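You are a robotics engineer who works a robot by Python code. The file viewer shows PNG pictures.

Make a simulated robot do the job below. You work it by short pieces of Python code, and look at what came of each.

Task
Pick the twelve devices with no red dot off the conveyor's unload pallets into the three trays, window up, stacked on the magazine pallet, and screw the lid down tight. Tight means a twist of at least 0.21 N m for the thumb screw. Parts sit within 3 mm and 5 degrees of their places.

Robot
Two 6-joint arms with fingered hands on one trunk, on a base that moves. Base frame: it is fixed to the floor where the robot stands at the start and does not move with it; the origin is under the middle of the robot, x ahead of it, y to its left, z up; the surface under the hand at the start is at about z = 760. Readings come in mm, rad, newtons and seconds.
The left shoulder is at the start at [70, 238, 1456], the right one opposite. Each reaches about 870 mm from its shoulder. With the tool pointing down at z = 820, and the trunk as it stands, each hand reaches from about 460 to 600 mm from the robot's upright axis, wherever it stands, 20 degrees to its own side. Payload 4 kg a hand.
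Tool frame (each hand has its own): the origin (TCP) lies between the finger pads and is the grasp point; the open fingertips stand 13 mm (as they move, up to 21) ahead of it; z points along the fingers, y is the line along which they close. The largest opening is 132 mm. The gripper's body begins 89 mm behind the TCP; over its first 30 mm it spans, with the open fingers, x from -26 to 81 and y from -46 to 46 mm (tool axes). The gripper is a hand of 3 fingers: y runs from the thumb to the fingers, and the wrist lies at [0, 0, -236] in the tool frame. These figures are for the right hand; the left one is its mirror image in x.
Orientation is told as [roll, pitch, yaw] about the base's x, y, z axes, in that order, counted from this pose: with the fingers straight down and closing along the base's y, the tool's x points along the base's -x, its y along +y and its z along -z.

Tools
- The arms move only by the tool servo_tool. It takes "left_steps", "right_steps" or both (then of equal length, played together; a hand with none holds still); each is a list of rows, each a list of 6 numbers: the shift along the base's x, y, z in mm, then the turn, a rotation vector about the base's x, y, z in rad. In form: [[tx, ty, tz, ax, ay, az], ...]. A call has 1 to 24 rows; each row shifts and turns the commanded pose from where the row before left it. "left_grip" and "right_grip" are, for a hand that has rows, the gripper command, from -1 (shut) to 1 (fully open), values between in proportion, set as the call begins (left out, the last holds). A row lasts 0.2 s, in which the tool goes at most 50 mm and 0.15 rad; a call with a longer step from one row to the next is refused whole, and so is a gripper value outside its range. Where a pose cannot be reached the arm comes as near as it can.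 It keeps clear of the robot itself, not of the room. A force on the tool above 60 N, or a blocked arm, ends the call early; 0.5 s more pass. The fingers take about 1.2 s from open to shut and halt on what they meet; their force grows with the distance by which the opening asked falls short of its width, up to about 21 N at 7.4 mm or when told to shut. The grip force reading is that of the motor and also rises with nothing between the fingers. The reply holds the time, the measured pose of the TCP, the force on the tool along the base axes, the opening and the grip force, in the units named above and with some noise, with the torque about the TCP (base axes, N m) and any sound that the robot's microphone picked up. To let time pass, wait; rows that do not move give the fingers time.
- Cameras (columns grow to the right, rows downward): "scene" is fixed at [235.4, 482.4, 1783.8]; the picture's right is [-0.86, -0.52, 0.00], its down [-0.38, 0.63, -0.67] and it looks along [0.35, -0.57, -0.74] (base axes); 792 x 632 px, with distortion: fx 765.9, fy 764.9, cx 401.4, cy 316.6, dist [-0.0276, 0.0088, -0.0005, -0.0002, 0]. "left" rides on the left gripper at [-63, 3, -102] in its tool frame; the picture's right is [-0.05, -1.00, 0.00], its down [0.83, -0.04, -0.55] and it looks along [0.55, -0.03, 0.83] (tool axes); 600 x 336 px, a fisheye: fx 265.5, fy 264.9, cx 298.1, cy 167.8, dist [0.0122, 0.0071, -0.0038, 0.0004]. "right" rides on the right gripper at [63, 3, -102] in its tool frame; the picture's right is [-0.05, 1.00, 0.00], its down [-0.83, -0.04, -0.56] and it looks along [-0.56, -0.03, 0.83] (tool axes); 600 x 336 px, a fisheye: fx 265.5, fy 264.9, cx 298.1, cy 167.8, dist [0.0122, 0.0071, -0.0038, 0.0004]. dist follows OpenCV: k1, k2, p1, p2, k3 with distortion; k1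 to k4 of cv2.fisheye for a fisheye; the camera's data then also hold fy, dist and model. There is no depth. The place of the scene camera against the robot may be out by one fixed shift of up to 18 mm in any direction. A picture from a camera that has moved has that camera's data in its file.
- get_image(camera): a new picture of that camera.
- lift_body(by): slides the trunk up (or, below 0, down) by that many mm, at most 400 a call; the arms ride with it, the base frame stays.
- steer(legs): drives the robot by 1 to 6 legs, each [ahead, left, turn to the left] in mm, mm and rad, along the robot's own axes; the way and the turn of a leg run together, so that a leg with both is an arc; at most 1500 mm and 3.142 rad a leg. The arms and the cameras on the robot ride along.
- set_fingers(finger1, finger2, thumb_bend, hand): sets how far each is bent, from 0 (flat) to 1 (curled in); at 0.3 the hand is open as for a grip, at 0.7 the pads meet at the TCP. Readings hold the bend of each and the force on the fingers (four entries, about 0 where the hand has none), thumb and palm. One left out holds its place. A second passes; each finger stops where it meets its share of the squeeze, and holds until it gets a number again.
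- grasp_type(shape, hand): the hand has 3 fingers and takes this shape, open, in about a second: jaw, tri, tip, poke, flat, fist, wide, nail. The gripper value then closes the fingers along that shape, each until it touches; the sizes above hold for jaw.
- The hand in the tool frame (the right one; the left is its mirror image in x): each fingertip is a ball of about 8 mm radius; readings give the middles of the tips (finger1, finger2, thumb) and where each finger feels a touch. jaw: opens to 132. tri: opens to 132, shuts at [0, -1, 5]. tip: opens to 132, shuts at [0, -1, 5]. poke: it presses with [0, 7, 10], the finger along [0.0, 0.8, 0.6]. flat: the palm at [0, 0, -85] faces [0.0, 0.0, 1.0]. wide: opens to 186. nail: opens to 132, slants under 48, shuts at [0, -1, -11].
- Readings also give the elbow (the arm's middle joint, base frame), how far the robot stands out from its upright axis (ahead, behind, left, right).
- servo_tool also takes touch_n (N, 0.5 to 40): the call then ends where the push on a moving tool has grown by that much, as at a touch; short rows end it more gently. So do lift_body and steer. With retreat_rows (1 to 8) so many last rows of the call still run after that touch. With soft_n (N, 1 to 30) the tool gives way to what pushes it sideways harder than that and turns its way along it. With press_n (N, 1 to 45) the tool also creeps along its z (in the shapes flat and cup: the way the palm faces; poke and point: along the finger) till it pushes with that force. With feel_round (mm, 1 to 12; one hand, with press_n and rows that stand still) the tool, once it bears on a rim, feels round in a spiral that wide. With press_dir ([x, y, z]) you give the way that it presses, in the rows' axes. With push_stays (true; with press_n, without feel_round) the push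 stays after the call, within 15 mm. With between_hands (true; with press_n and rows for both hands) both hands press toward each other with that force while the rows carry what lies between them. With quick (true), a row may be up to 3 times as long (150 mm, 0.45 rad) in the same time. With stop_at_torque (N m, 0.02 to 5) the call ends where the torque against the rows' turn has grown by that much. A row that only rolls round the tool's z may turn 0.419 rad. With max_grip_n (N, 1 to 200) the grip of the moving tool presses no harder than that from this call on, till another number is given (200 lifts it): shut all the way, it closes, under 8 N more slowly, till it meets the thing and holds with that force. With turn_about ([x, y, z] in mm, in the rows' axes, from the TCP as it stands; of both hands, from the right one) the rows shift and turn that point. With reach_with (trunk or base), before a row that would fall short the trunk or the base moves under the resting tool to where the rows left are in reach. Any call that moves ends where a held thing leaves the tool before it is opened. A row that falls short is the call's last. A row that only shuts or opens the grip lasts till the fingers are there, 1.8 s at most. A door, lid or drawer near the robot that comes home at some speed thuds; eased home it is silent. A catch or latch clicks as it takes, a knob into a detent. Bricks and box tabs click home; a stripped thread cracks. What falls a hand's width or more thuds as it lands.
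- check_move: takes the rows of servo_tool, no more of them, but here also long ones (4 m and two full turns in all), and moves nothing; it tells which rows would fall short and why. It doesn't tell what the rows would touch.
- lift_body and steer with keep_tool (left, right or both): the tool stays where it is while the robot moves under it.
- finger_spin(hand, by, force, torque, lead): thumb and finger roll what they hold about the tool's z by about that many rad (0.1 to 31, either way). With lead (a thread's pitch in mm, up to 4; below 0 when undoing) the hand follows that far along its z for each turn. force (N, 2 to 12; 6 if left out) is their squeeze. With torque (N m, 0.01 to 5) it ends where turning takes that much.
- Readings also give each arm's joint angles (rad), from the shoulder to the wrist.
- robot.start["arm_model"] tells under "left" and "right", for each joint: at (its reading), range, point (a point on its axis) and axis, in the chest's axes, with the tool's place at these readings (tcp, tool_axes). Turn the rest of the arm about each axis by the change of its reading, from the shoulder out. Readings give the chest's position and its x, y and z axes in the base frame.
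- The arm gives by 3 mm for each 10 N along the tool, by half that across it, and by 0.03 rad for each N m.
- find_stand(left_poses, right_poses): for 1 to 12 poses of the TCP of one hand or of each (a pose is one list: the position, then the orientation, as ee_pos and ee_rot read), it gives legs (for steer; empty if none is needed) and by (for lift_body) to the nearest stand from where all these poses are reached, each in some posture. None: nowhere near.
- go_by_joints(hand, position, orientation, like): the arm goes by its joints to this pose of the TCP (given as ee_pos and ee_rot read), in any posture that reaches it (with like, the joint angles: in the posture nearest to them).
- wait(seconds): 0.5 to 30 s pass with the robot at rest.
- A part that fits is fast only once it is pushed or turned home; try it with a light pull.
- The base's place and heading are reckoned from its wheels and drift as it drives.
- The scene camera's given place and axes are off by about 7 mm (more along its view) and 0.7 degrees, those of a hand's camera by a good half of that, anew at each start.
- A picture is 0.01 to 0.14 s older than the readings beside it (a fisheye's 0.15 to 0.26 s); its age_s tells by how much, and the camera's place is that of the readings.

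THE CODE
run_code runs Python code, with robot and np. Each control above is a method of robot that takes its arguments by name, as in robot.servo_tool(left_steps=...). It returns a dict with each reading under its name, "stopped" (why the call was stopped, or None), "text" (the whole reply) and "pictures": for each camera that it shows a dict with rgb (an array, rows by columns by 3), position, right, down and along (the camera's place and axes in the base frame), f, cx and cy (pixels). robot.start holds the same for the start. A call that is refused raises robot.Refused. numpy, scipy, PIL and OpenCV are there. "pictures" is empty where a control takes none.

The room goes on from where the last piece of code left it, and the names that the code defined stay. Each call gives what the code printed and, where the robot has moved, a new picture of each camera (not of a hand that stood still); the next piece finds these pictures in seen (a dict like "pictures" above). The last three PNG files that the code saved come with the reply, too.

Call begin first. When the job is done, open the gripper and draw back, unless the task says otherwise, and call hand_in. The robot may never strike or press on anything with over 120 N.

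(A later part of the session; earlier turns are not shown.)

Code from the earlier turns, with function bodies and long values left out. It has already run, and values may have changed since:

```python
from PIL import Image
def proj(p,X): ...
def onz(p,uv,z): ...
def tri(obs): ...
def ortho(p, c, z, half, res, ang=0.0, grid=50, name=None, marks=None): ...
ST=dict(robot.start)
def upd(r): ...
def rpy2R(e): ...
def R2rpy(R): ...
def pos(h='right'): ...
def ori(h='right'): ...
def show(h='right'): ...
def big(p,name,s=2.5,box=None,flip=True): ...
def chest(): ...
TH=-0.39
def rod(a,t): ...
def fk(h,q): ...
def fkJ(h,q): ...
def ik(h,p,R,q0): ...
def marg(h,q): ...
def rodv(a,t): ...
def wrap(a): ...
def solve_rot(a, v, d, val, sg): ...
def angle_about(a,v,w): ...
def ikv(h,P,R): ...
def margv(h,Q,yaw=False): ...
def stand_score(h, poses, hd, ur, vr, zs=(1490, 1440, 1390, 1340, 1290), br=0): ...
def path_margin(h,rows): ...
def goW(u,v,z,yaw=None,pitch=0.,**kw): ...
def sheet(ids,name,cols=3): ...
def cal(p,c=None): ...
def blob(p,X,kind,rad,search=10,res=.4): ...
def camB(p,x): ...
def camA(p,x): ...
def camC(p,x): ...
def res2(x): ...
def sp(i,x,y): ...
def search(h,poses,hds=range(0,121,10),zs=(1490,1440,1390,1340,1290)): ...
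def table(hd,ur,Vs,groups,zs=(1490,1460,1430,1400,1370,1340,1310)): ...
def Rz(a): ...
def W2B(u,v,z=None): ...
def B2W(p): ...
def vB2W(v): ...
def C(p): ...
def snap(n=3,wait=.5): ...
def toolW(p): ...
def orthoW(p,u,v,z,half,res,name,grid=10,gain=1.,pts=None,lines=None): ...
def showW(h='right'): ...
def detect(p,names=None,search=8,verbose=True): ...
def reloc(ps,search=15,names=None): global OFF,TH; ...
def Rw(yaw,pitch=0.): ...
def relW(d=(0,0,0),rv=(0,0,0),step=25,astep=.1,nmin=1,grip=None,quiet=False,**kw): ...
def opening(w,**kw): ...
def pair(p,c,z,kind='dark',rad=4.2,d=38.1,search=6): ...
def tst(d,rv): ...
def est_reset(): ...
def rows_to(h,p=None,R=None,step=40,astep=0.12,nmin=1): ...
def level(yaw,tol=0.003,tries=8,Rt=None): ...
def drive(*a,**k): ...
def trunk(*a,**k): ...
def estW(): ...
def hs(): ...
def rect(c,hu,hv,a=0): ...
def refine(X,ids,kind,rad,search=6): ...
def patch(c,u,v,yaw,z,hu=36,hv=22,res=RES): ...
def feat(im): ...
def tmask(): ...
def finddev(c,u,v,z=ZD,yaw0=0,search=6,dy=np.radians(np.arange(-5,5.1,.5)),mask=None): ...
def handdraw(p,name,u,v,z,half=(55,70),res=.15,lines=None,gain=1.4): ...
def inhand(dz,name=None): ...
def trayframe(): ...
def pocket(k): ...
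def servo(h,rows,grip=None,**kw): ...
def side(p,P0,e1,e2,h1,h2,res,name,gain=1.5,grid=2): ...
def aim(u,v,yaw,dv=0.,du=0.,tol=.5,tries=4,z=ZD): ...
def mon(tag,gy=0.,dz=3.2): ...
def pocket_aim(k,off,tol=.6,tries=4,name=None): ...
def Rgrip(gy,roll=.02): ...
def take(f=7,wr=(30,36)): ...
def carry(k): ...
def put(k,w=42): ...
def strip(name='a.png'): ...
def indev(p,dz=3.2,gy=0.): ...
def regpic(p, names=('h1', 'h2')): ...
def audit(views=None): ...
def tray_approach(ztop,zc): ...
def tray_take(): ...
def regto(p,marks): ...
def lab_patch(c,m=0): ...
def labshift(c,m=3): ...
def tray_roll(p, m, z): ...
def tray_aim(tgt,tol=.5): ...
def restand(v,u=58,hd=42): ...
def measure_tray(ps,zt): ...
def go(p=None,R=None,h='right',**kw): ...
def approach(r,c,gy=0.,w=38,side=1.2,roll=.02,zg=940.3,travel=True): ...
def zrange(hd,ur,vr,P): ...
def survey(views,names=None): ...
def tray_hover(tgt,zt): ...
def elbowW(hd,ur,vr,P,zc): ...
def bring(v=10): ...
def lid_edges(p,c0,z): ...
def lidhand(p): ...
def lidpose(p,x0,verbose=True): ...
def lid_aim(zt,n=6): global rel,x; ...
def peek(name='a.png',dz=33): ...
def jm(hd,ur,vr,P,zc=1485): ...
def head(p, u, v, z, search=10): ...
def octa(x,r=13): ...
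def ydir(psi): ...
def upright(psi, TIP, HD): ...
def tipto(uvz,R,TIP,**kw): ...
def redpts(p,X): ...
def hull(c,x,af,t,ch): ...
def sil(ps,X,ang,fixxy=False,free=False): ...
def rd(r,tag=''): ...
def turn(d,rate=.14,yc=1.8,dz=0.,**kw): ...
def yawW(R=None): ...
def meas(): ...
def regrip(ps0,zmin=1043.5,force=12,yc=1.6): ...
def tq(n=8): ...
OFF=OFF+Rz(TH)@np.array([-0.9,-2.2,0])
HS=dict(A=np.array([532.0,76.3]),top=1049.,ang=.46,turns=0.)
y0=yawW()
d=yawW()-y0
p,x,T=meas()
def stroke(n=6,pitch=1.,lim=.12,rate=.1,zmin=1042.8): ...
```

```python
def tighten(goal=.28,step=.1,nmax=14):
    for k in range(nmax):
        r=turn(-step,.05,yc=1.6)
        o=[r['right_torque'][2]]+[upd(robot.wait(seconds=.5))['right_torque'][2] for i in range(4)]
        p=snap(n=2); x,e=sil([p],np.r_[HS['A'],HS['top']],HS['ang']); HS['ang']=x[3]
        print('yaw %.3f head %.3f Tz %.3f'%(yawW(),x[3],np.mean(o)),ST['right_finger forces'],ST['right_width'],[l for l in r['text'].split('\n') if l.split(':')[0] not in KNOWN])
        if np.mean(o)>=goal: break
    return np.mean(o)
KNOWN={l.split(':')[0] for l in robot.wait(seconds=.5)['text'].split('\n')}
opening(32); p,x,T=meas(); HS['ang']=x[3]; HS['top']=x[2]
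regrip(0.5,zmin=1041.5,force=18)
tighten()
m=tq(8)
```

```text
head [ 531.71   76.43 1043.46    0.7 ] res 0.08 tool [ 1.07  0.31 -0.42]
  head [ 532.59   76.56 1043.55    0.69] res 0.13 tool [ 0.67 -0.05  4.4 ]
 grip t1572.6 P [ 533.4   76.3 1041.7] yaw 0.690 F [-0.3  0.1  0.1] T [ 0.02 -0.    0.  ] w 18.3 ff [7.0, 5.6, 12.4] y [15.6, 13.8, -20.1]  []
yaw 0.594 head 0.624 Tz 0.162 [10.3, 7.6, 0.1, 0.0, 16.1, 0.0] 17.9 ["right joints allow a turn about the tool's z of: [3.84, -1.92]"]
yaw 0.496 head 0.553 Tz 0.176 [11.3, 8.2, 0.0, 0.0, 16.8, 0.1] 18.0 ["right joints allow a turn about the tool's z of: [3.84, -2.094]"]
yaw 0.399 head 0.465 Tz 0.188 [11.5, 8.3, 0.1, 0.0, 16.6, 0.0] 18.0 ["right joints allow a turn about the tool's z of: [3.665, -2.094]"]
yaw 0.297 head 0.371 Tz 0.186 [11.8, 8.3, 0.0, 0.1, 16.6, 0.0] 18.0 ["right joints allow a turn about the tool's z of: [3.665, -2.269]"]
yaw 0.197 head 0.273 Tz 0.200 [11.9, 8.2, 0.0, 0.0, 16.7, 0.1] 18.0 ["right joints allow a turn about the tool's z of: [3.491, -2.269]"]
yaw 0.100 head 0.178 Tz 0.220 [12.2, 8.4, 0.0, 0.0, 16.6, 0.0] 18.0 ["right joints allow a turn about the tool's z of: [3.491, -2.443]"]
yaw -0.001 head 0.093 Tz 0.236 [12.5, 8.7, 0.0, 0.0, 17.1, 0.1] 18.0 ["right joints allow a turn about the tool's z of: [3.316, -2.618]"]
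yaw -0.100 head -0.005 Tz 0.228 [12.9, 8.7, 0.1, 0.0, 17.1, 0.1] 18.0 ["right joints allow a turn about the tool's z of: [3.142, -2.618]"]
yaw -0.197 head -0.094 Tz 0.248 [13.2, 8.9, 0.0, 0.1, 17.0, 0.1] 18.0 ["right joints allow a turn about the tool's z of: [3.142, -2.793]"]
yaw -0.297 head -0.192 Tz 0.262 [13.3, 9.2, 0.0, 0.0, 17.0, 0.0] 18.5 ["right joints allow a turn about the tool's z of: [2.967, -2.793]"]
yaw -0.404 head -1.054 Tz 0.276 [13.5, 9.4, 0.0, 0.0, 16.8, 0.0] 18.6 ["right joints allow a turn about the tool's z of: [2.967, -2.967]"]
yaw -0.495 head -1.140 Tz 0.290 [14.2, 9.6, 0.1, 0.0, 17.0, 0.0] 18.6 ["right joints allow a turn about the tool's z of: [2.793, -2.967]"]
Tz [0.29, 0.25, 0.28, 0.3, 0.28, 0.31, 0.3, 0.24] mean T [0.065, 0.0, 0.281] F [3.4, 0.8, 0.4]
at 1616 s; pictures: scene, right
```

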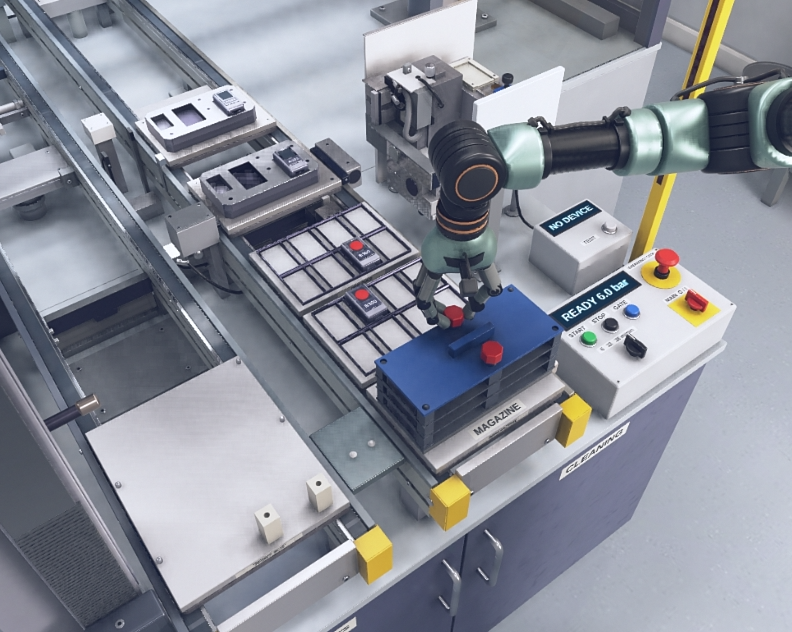

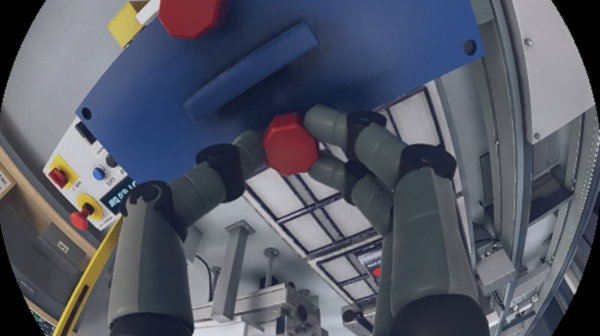

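```python
opening(33); p,x,T=meas(); SEAT2=x.copy()
relW((0,0,25),step=8)
HS=dict(A=np.array([456.3,76.]),top=1043.8,ang=.76,turns=4.5)
goW(456.3,75,1066,0.0)
p,x,T=meas(); HS['A']=x[:2]; HS['ang']=x[3]
ps=x[3]+np.pi/4*np.round((0.3-x[3])/(np.pi/4)); print(ps)
t=HS['A']-1.6*ydir(ps); goW(t[0],t[1],1052,ps)
p,x,T=meas(); HS['A']=x[:2]; HS['ang']=x[3]
t=HS['A']-1.6*ydir(ps); r=goW(t[0],t[1],1042,ps,step=4)
p,x,T=meas(); print(ST['right_finger forces'])
big(p,'a.png',4.0,box=(200,40,400,220))
```

```text
head [ 531.83   74.97 1043.91    0.45] res 0.17 tool [-1.59  0.34 -2.22]
W [ 529.9   76.3 1064.5] rp [-0.003, -0.002] yawW -0.504 F [ 0.  -0.1 -1. ] w 33.0 gf 0.1 j [-0.07, 0.98, 0.0, 1.78, 0.97, -1.62, 0.16]
W [ 455.2   74.9 1067.3] rp [-0.001, -0.003] yawW -0.007 F [-0.1  0.2 -0.2] w 33.0 gf 0.0 j [-0.21, 0.97, 0.0, 2.03, 0.94, -1.63, -0.13]
  head [ 454.79   76.87 1045.52    0.76] res 0.12 tool [ 0.03  1.5  20.9 ]
-0.022062176488609198
W [ 453.6   75.8 1052.7] rp [-0.004, 0.0] yawW -0.025 F [ 0.2 -0.6  0.1] w 33.0 gf 0.0 j [-0.2, 0.91, 0.0, 2.0, 0.89, -1.64, -0.15]
  head [ 455.72   76.82 1045.12    0.77] res 0.17 tool [-1.51  0.78  7.74]
W [ 454.    74.5 1042.2] rp [-0.004, -0.002] yawW -0.025 F [-0.2  0.3 -0.6] w 33.0 gf 0.1 j [-0.21, 0.88, 0.0, 1.98, 0.86, -1.63, -0.18]
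  head [ 455.15   76.05 1045.76    0.77] res 0.18 tool [-0.51  1.51 -3.02]
[0.1, 0.0, 0.0, 0.1, 0.0, 0.0]
at 1624 s; pictures: scene, right, a.png
```

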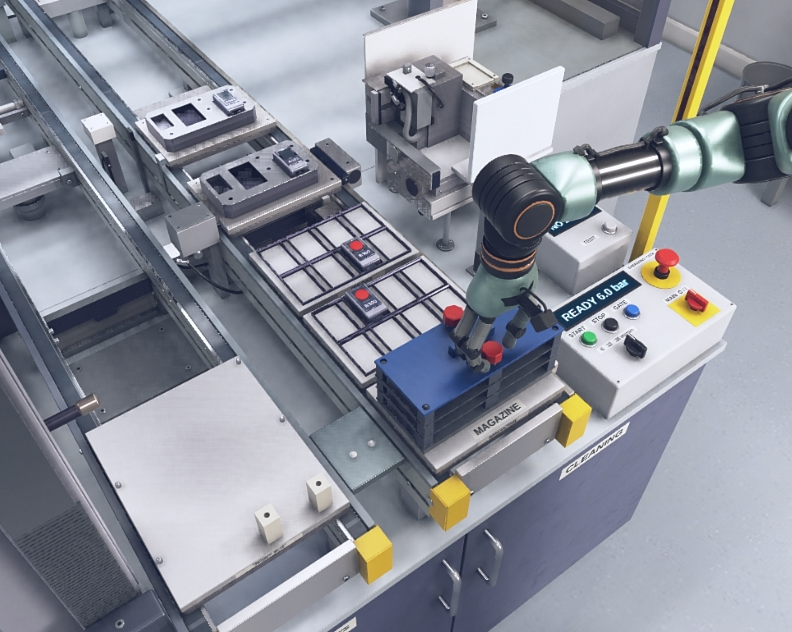

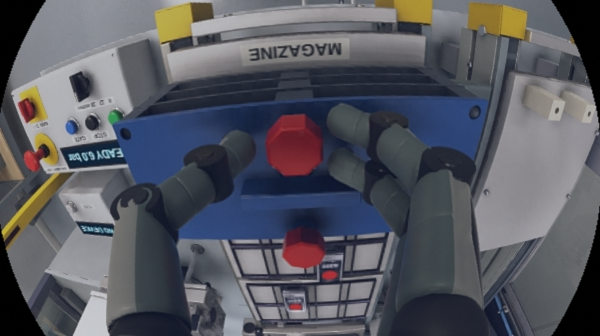

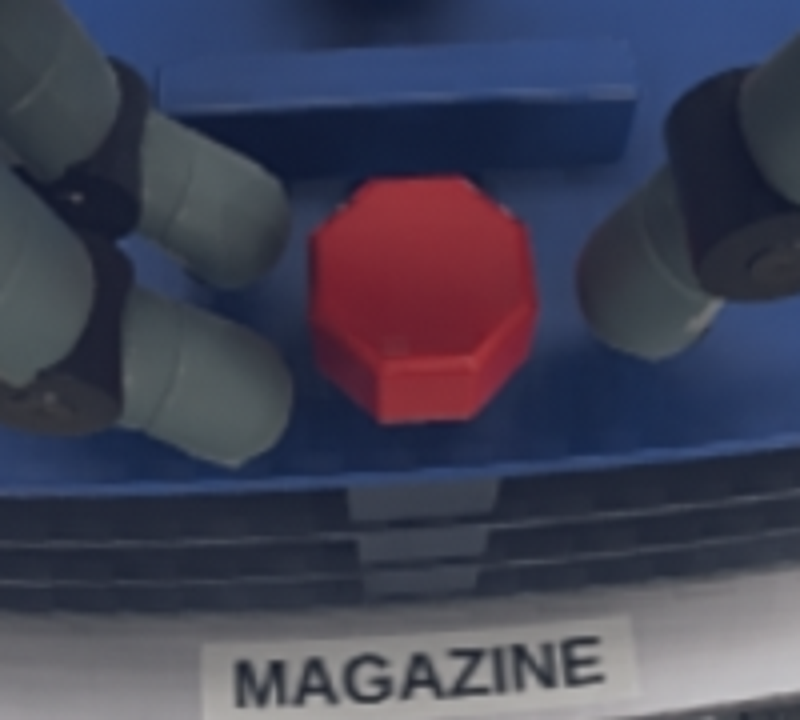

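```python
KNOWN.add("right joints allow a turn about the tool's z of")
r=servo('right',[[0]*6],grip=-1,max_grip_n=18); r=servo('right',[[0]*6]*3); rd(r,' grip')
HS['top']=1045.
tighten(goal=.285,step=.05,nmax=8)
m=tq(8)
```

```text
grip t1625.6 P [ 454.1   74.5 1041.9] yaw -0.025 F [-0.2 -0.3 -0.3] T [ 0.02  0.02 -0.01] w 19.1 ff [5.6, 6.7, 12.8] y [16.1, 18.8, -16.7]  []
yaw -0.072 head 0.784 Tz 0.100 [8.9, 8.0, 0.0, 0.0, 16.8, 0.0] 18.0 []
yaw -0.118 head 0.771 Tz 0.200 [11.4, 7.8, 0.0, 0.0, 17.0, 0.0] 18.2 []
yaw -0.168 head 0.737 Tz 0.254 [12.9, 7.7, 0.0, 0.1, 17.0, 0.1] 18.2 []
yaw -0.213 head 0.688 Tz 0.246 [13.2, 7.7, 0.1, 0.1, 16.9, 0.0] 18.1 []
yaw -0.267 head 0.656 Tz 0.282 [13.6, 7.5, 0.0, 0.0, 17.2, 0.0] 18.1 []
yaw -0.317 head 0.597 Tz 0.274 [13.5, 7.9, 0.1, 0.1, 16.9, 0.0] 18.1 []
yaw -0.371 head 0.551 Tz 0.280 [13.5, 7.9, 0.0, 0.0, 17.0, 0.0] 18.1 []
yaw -0.412 head 0.509 Tz 0.290 [13.6, 7.9, 0.1, 0.1, 17.2, 0.0] 18.1 []
Tz [0.27, 0.24, 0.29, 0.29, 0.26, 0.24, 0.25, 0.27] mean T [0.022, 0.008, 0.264] F [-0.4, -0.5, 0.1]
at 1655 s; pictures: scene, right
```

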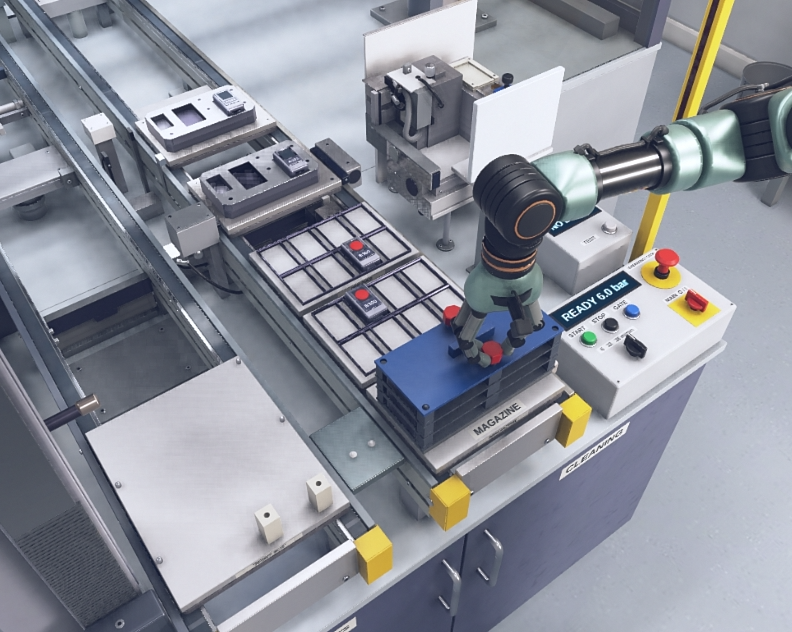

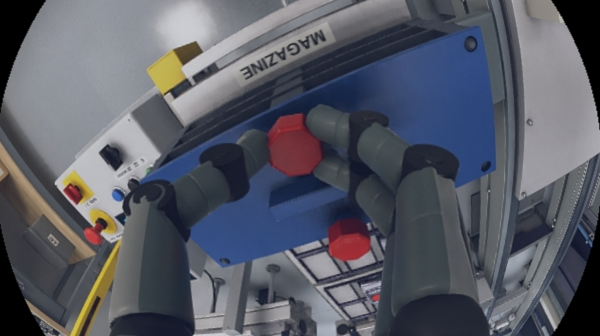

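```python
tighten(goal=.295,step=.08,nmax=2)
m=tq(10)
opening(33); r=servo('right',[[0]*6]*3); rd(r,'open')
p,x,T=meas(); SEAT1=x.copy()
relW((0,0,35),step=8)
m0=tq(10)
```

```text
yaw -0.496 head 0.422 Tz 0.308 [13.6, 8.5, 0.0, 0.1, 16.8, 0.0] 18.0 []
Tz [0.27, 0.27, 0.31, 0.3, 0.3, 0.29, 0.25, 0.29, 0.28, 0.24] mean T [-0.011, -0.005, 0.28] F [-0.2, -0.0, -0.0]
open t1665.5 P [ 453.1   74.1 1040.8] yaw -0.504 F [ 0.1 -0.  -0. ] T [ 0.01 -0.01  0.05] w 33.4 ff [0.0, 0.0, 0.0] y [24.5, 24.4, -25.1]  []
  head [ 455.44   76.7  1044.71    0.43] res 0.17 tool [-0.9   2.35 -2.9 ]
W [ 454.    75.5 1076.7] rp [0.0, -0.001] yawW -0.504 F [-1.3  0.5  0.6] w 33.4 gf 0.2 j [-0.21, 1.01, 0.0, 2.05, 0.98, -1.62, 0.39]
Tz [-0.04, 0.01, -0.03, 0.02, -0.02, -0.02, 0.02, 0.0, -0.04, 0.0] mean T [-0.007, 0.005, -0.01] F [-0.1, 0.1, -0.0]
at 1673 s; pictures: scene, right
```

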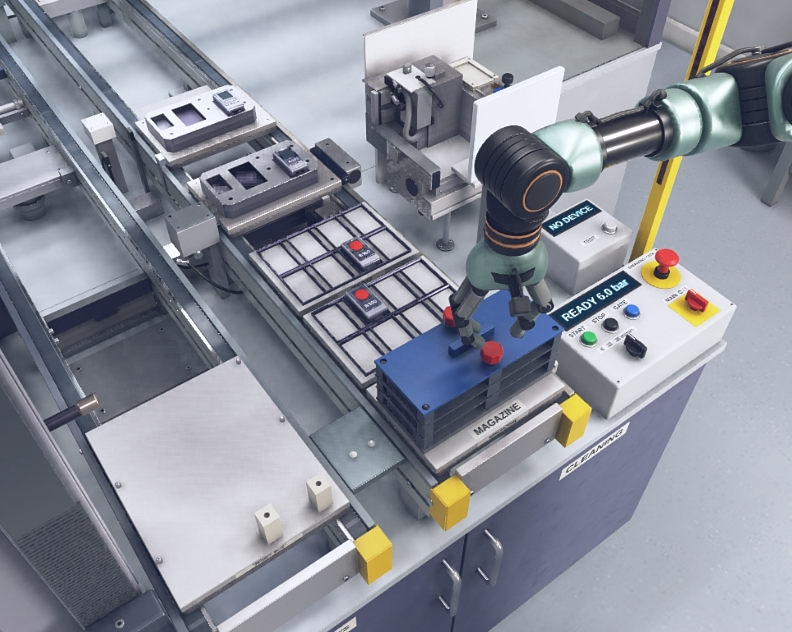

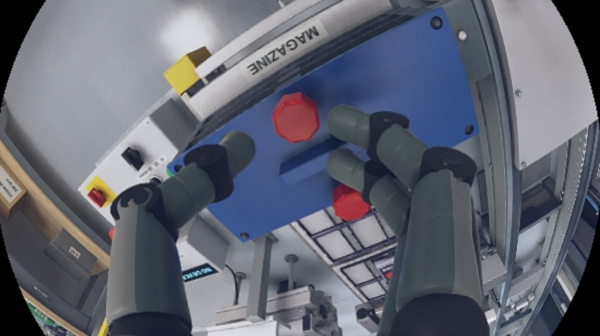

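```python
opening(132)
goW(494,110,1085,-np.pi/2)
for v_,z_ in ((190,1050),(170,1050),(150,1060)):
    try:
        goW(494,v_,z_,None); break
    except Exception as e: print(v_,e)
p=snap(n=5)
big(p,'a.png',5.0,box=(190,130,410,310))
side(p,(494,75,1030),(-1,0,0),(0,0,1),60,25,.1,'b.png',gain=1.8,grid=5)
```

```text
W [ 494.2  110.  1083.4] rp [-0.001, -0.002] yawW -1.578 F [ 0.  -0.1 -0.4] w 130.7 gf 0.0 j [0.03, 0.83, 0.0, 1.87, 0.86, -1.8, 1.29]
W [ 494.9  190.  1049.7] rp [0.0, -0.004] yawW -1.576 F [-0.6  0.5 -0.2] w 130.7 gf 0.1 j [0.27, 0.46, 0.0, 1.62, 0.47, -1.88, 1.08]
at 1678 s; pictures: scene, right, a.png, b.png
```

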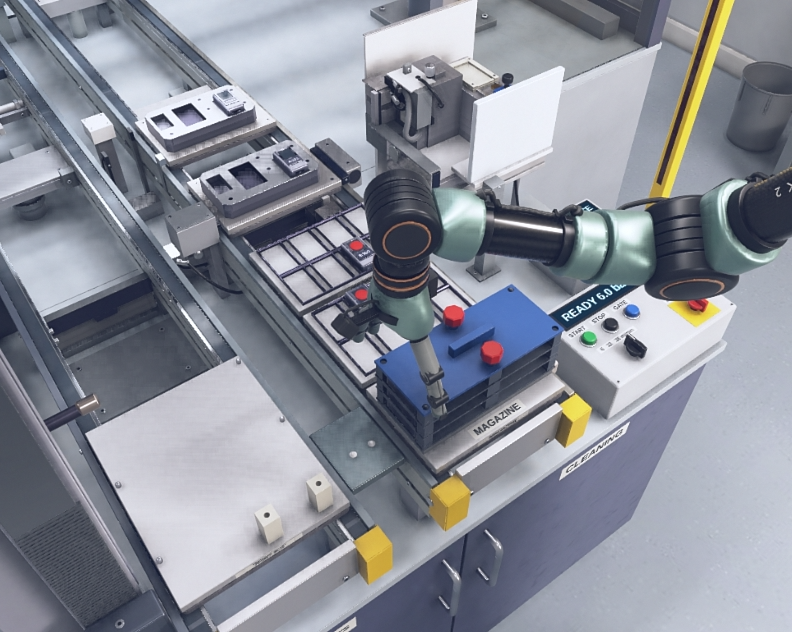

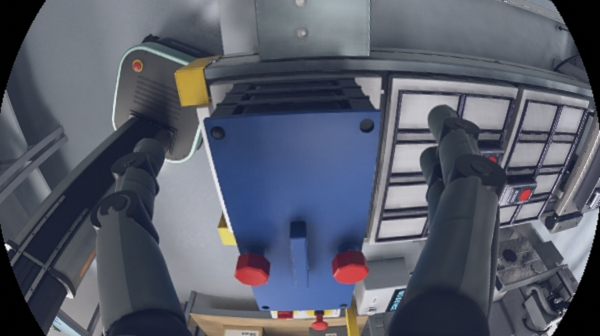

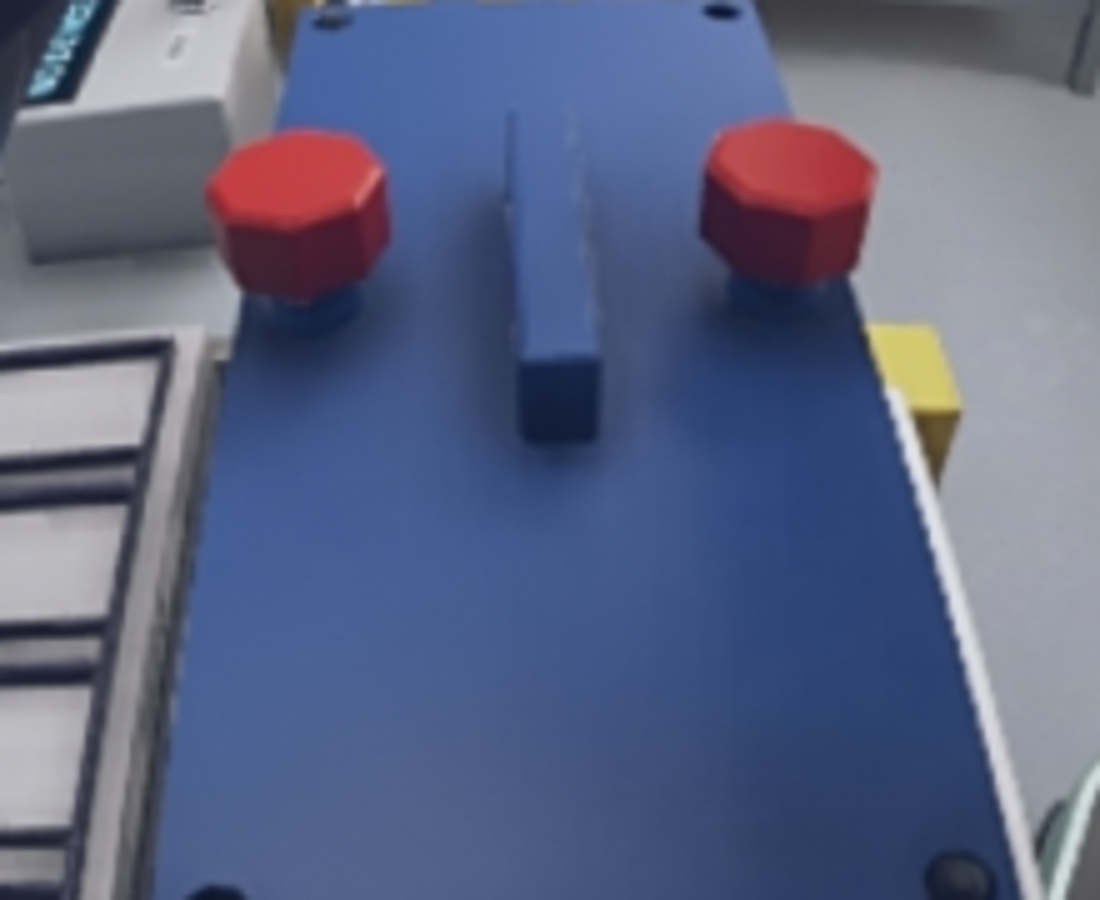

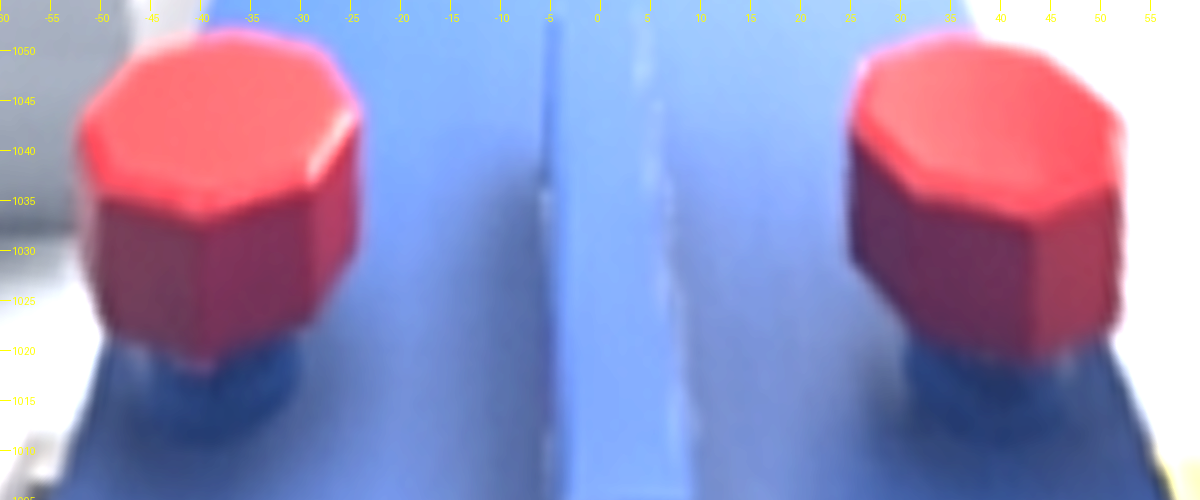

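```python
goW(490,150,1075,None)
goW(470,95,1130,-1.0)
x_,y_,a=ST['robot x, y, heading']; b=B2W([x_,y_])
drive(b[0]-110,b[1],a-TH)
p=snap(n=4); big(p,'a.png',2.2)
x_,y_,a=ST['robot x, y, heading']; b=B2W([x_,y_])
drive(b[0]-140,b[1],a-TH)
sc=robot.get_image(camera='scene')['pictures']['scene']['rgb']; s0=robot.start['pictures']['scene']['rgb']
Image.fromarray(np.concatenate([s0,sc],1)).save('b.png')
Image.fromarray(sc).crop((230,180,760,500)).resize((1590,960),Image.BICUBIC).save('c.png')
```

```text
W [ 490.6  147.6 1075.8] rp [0.0, -0.004] yawW -1.576 F [ 0.  -0.3  0.4] w 130.7 gf 0.0 j [0.16, 0.62, 0.0, 1.79, 0.65, -1.9, 1.19]
W [ 469.5   93.5 1129.9] rp [0.003, 0.004] yawW -1.004 F [ 0.2 -0.5 -0.3] w 130.7 gf 0.0 j [-0.06, 1.05, 0.0, 2.05, 1.08, -1.74, 0.91]
base [-190.22  -42.18] 60.33984765574116 None
W [ 358.7   94.6 1131.6] rp [0.004, -0.004] yawW -1.004 F [ 0.9 -0.6  0.1] w 130.7 gf 0.0 j [-0.04, 1.04, 0.0, 2.05, 1.06, -1.77, 0.9]
base [-331.99  -41.56] 60.626326553306576 None
W [ 218.2   95.6 1131. ] rp [0.004, -0.004] yawW -1.003 F [ 0.2 -0.2  0.2] w 130.7 gf 0.1 j [-0.04, 1.04, 0.0, 2.05, 1.06, -1.77, 0.9]
at 1685 s; pictures: scene, right, left, a.png, b.png, c.png
```

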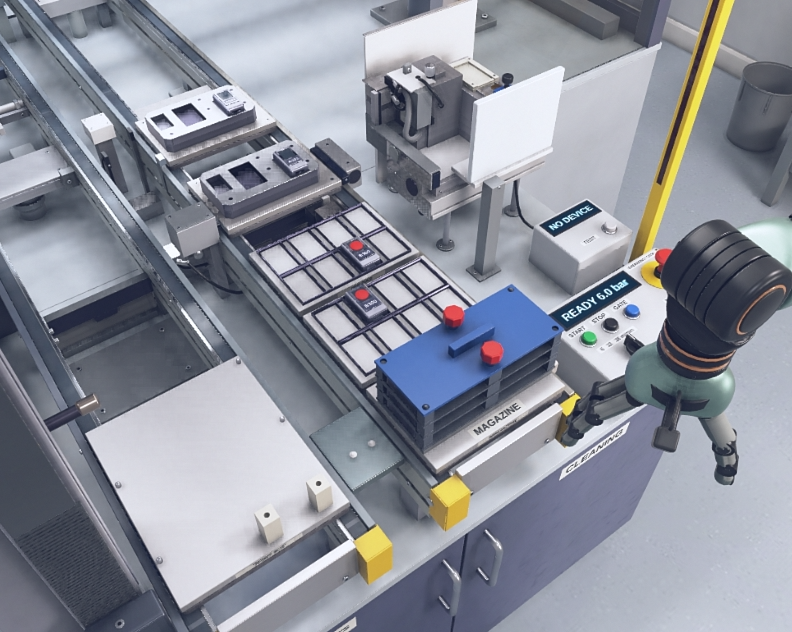

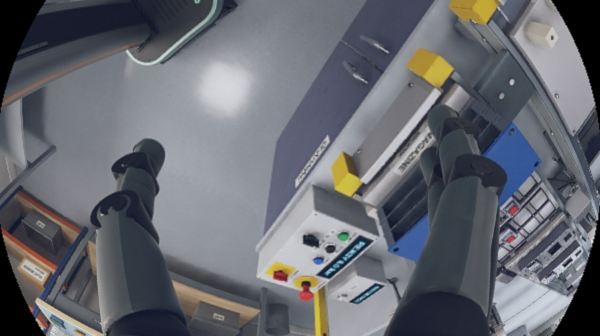

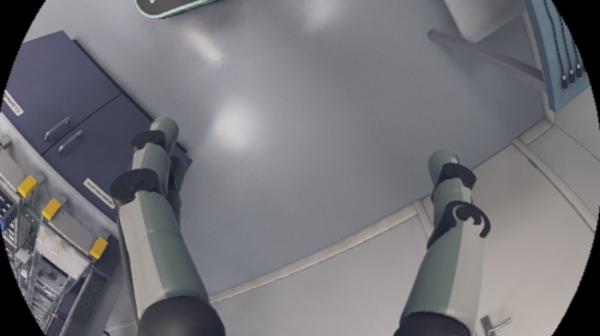

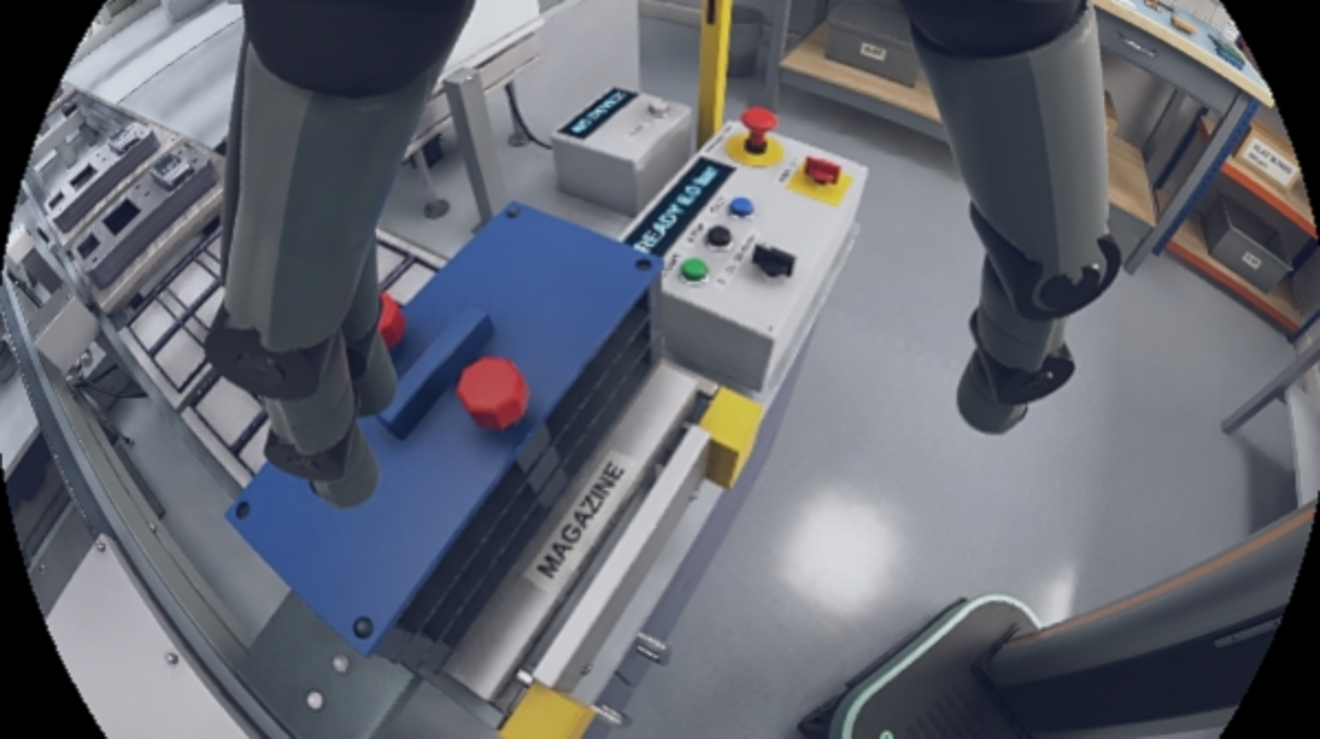

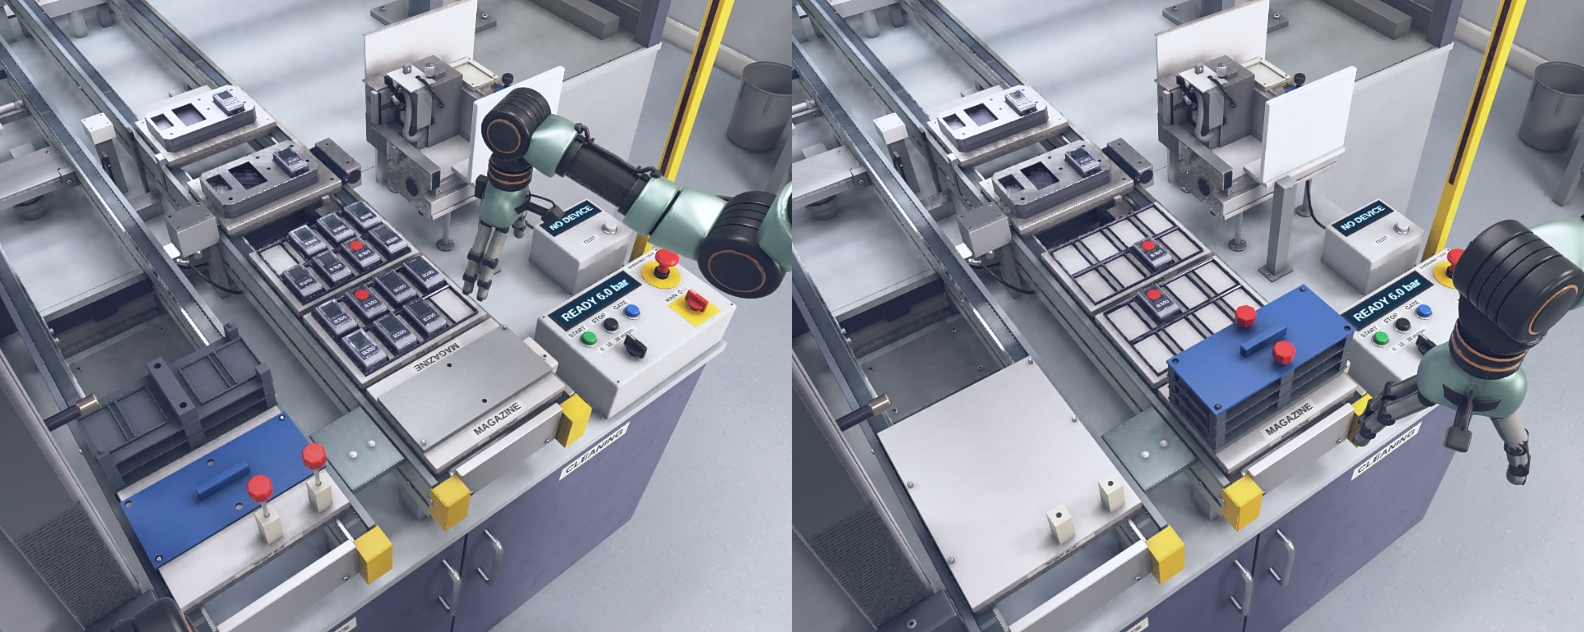

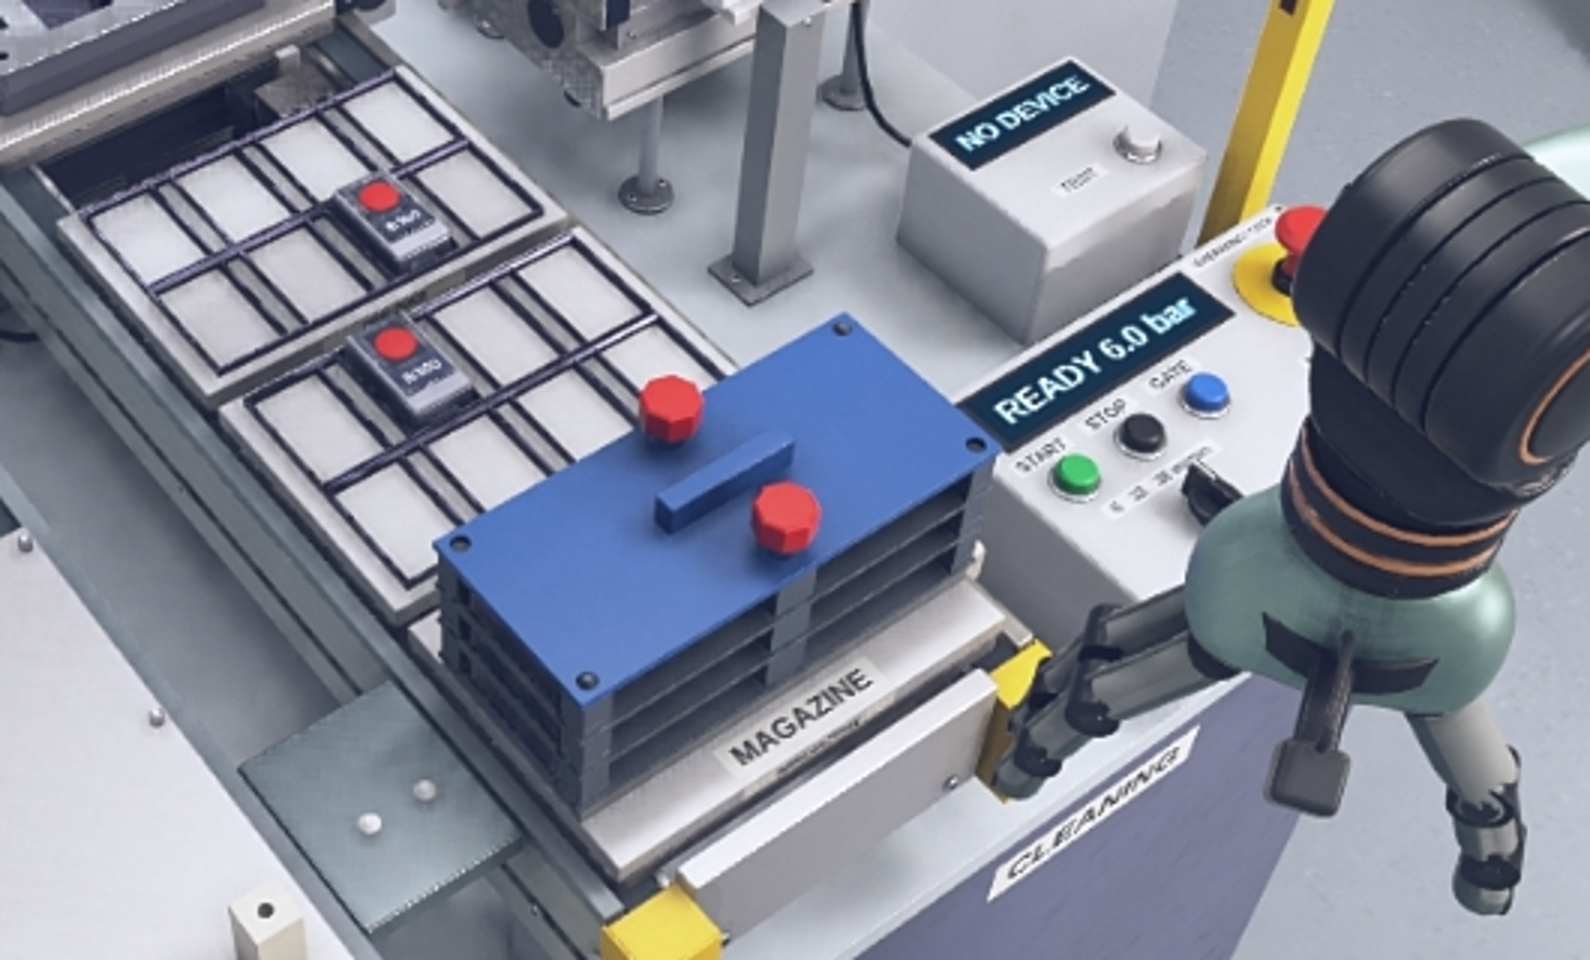

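Request:
hand_in()

```text
Handed in.
```

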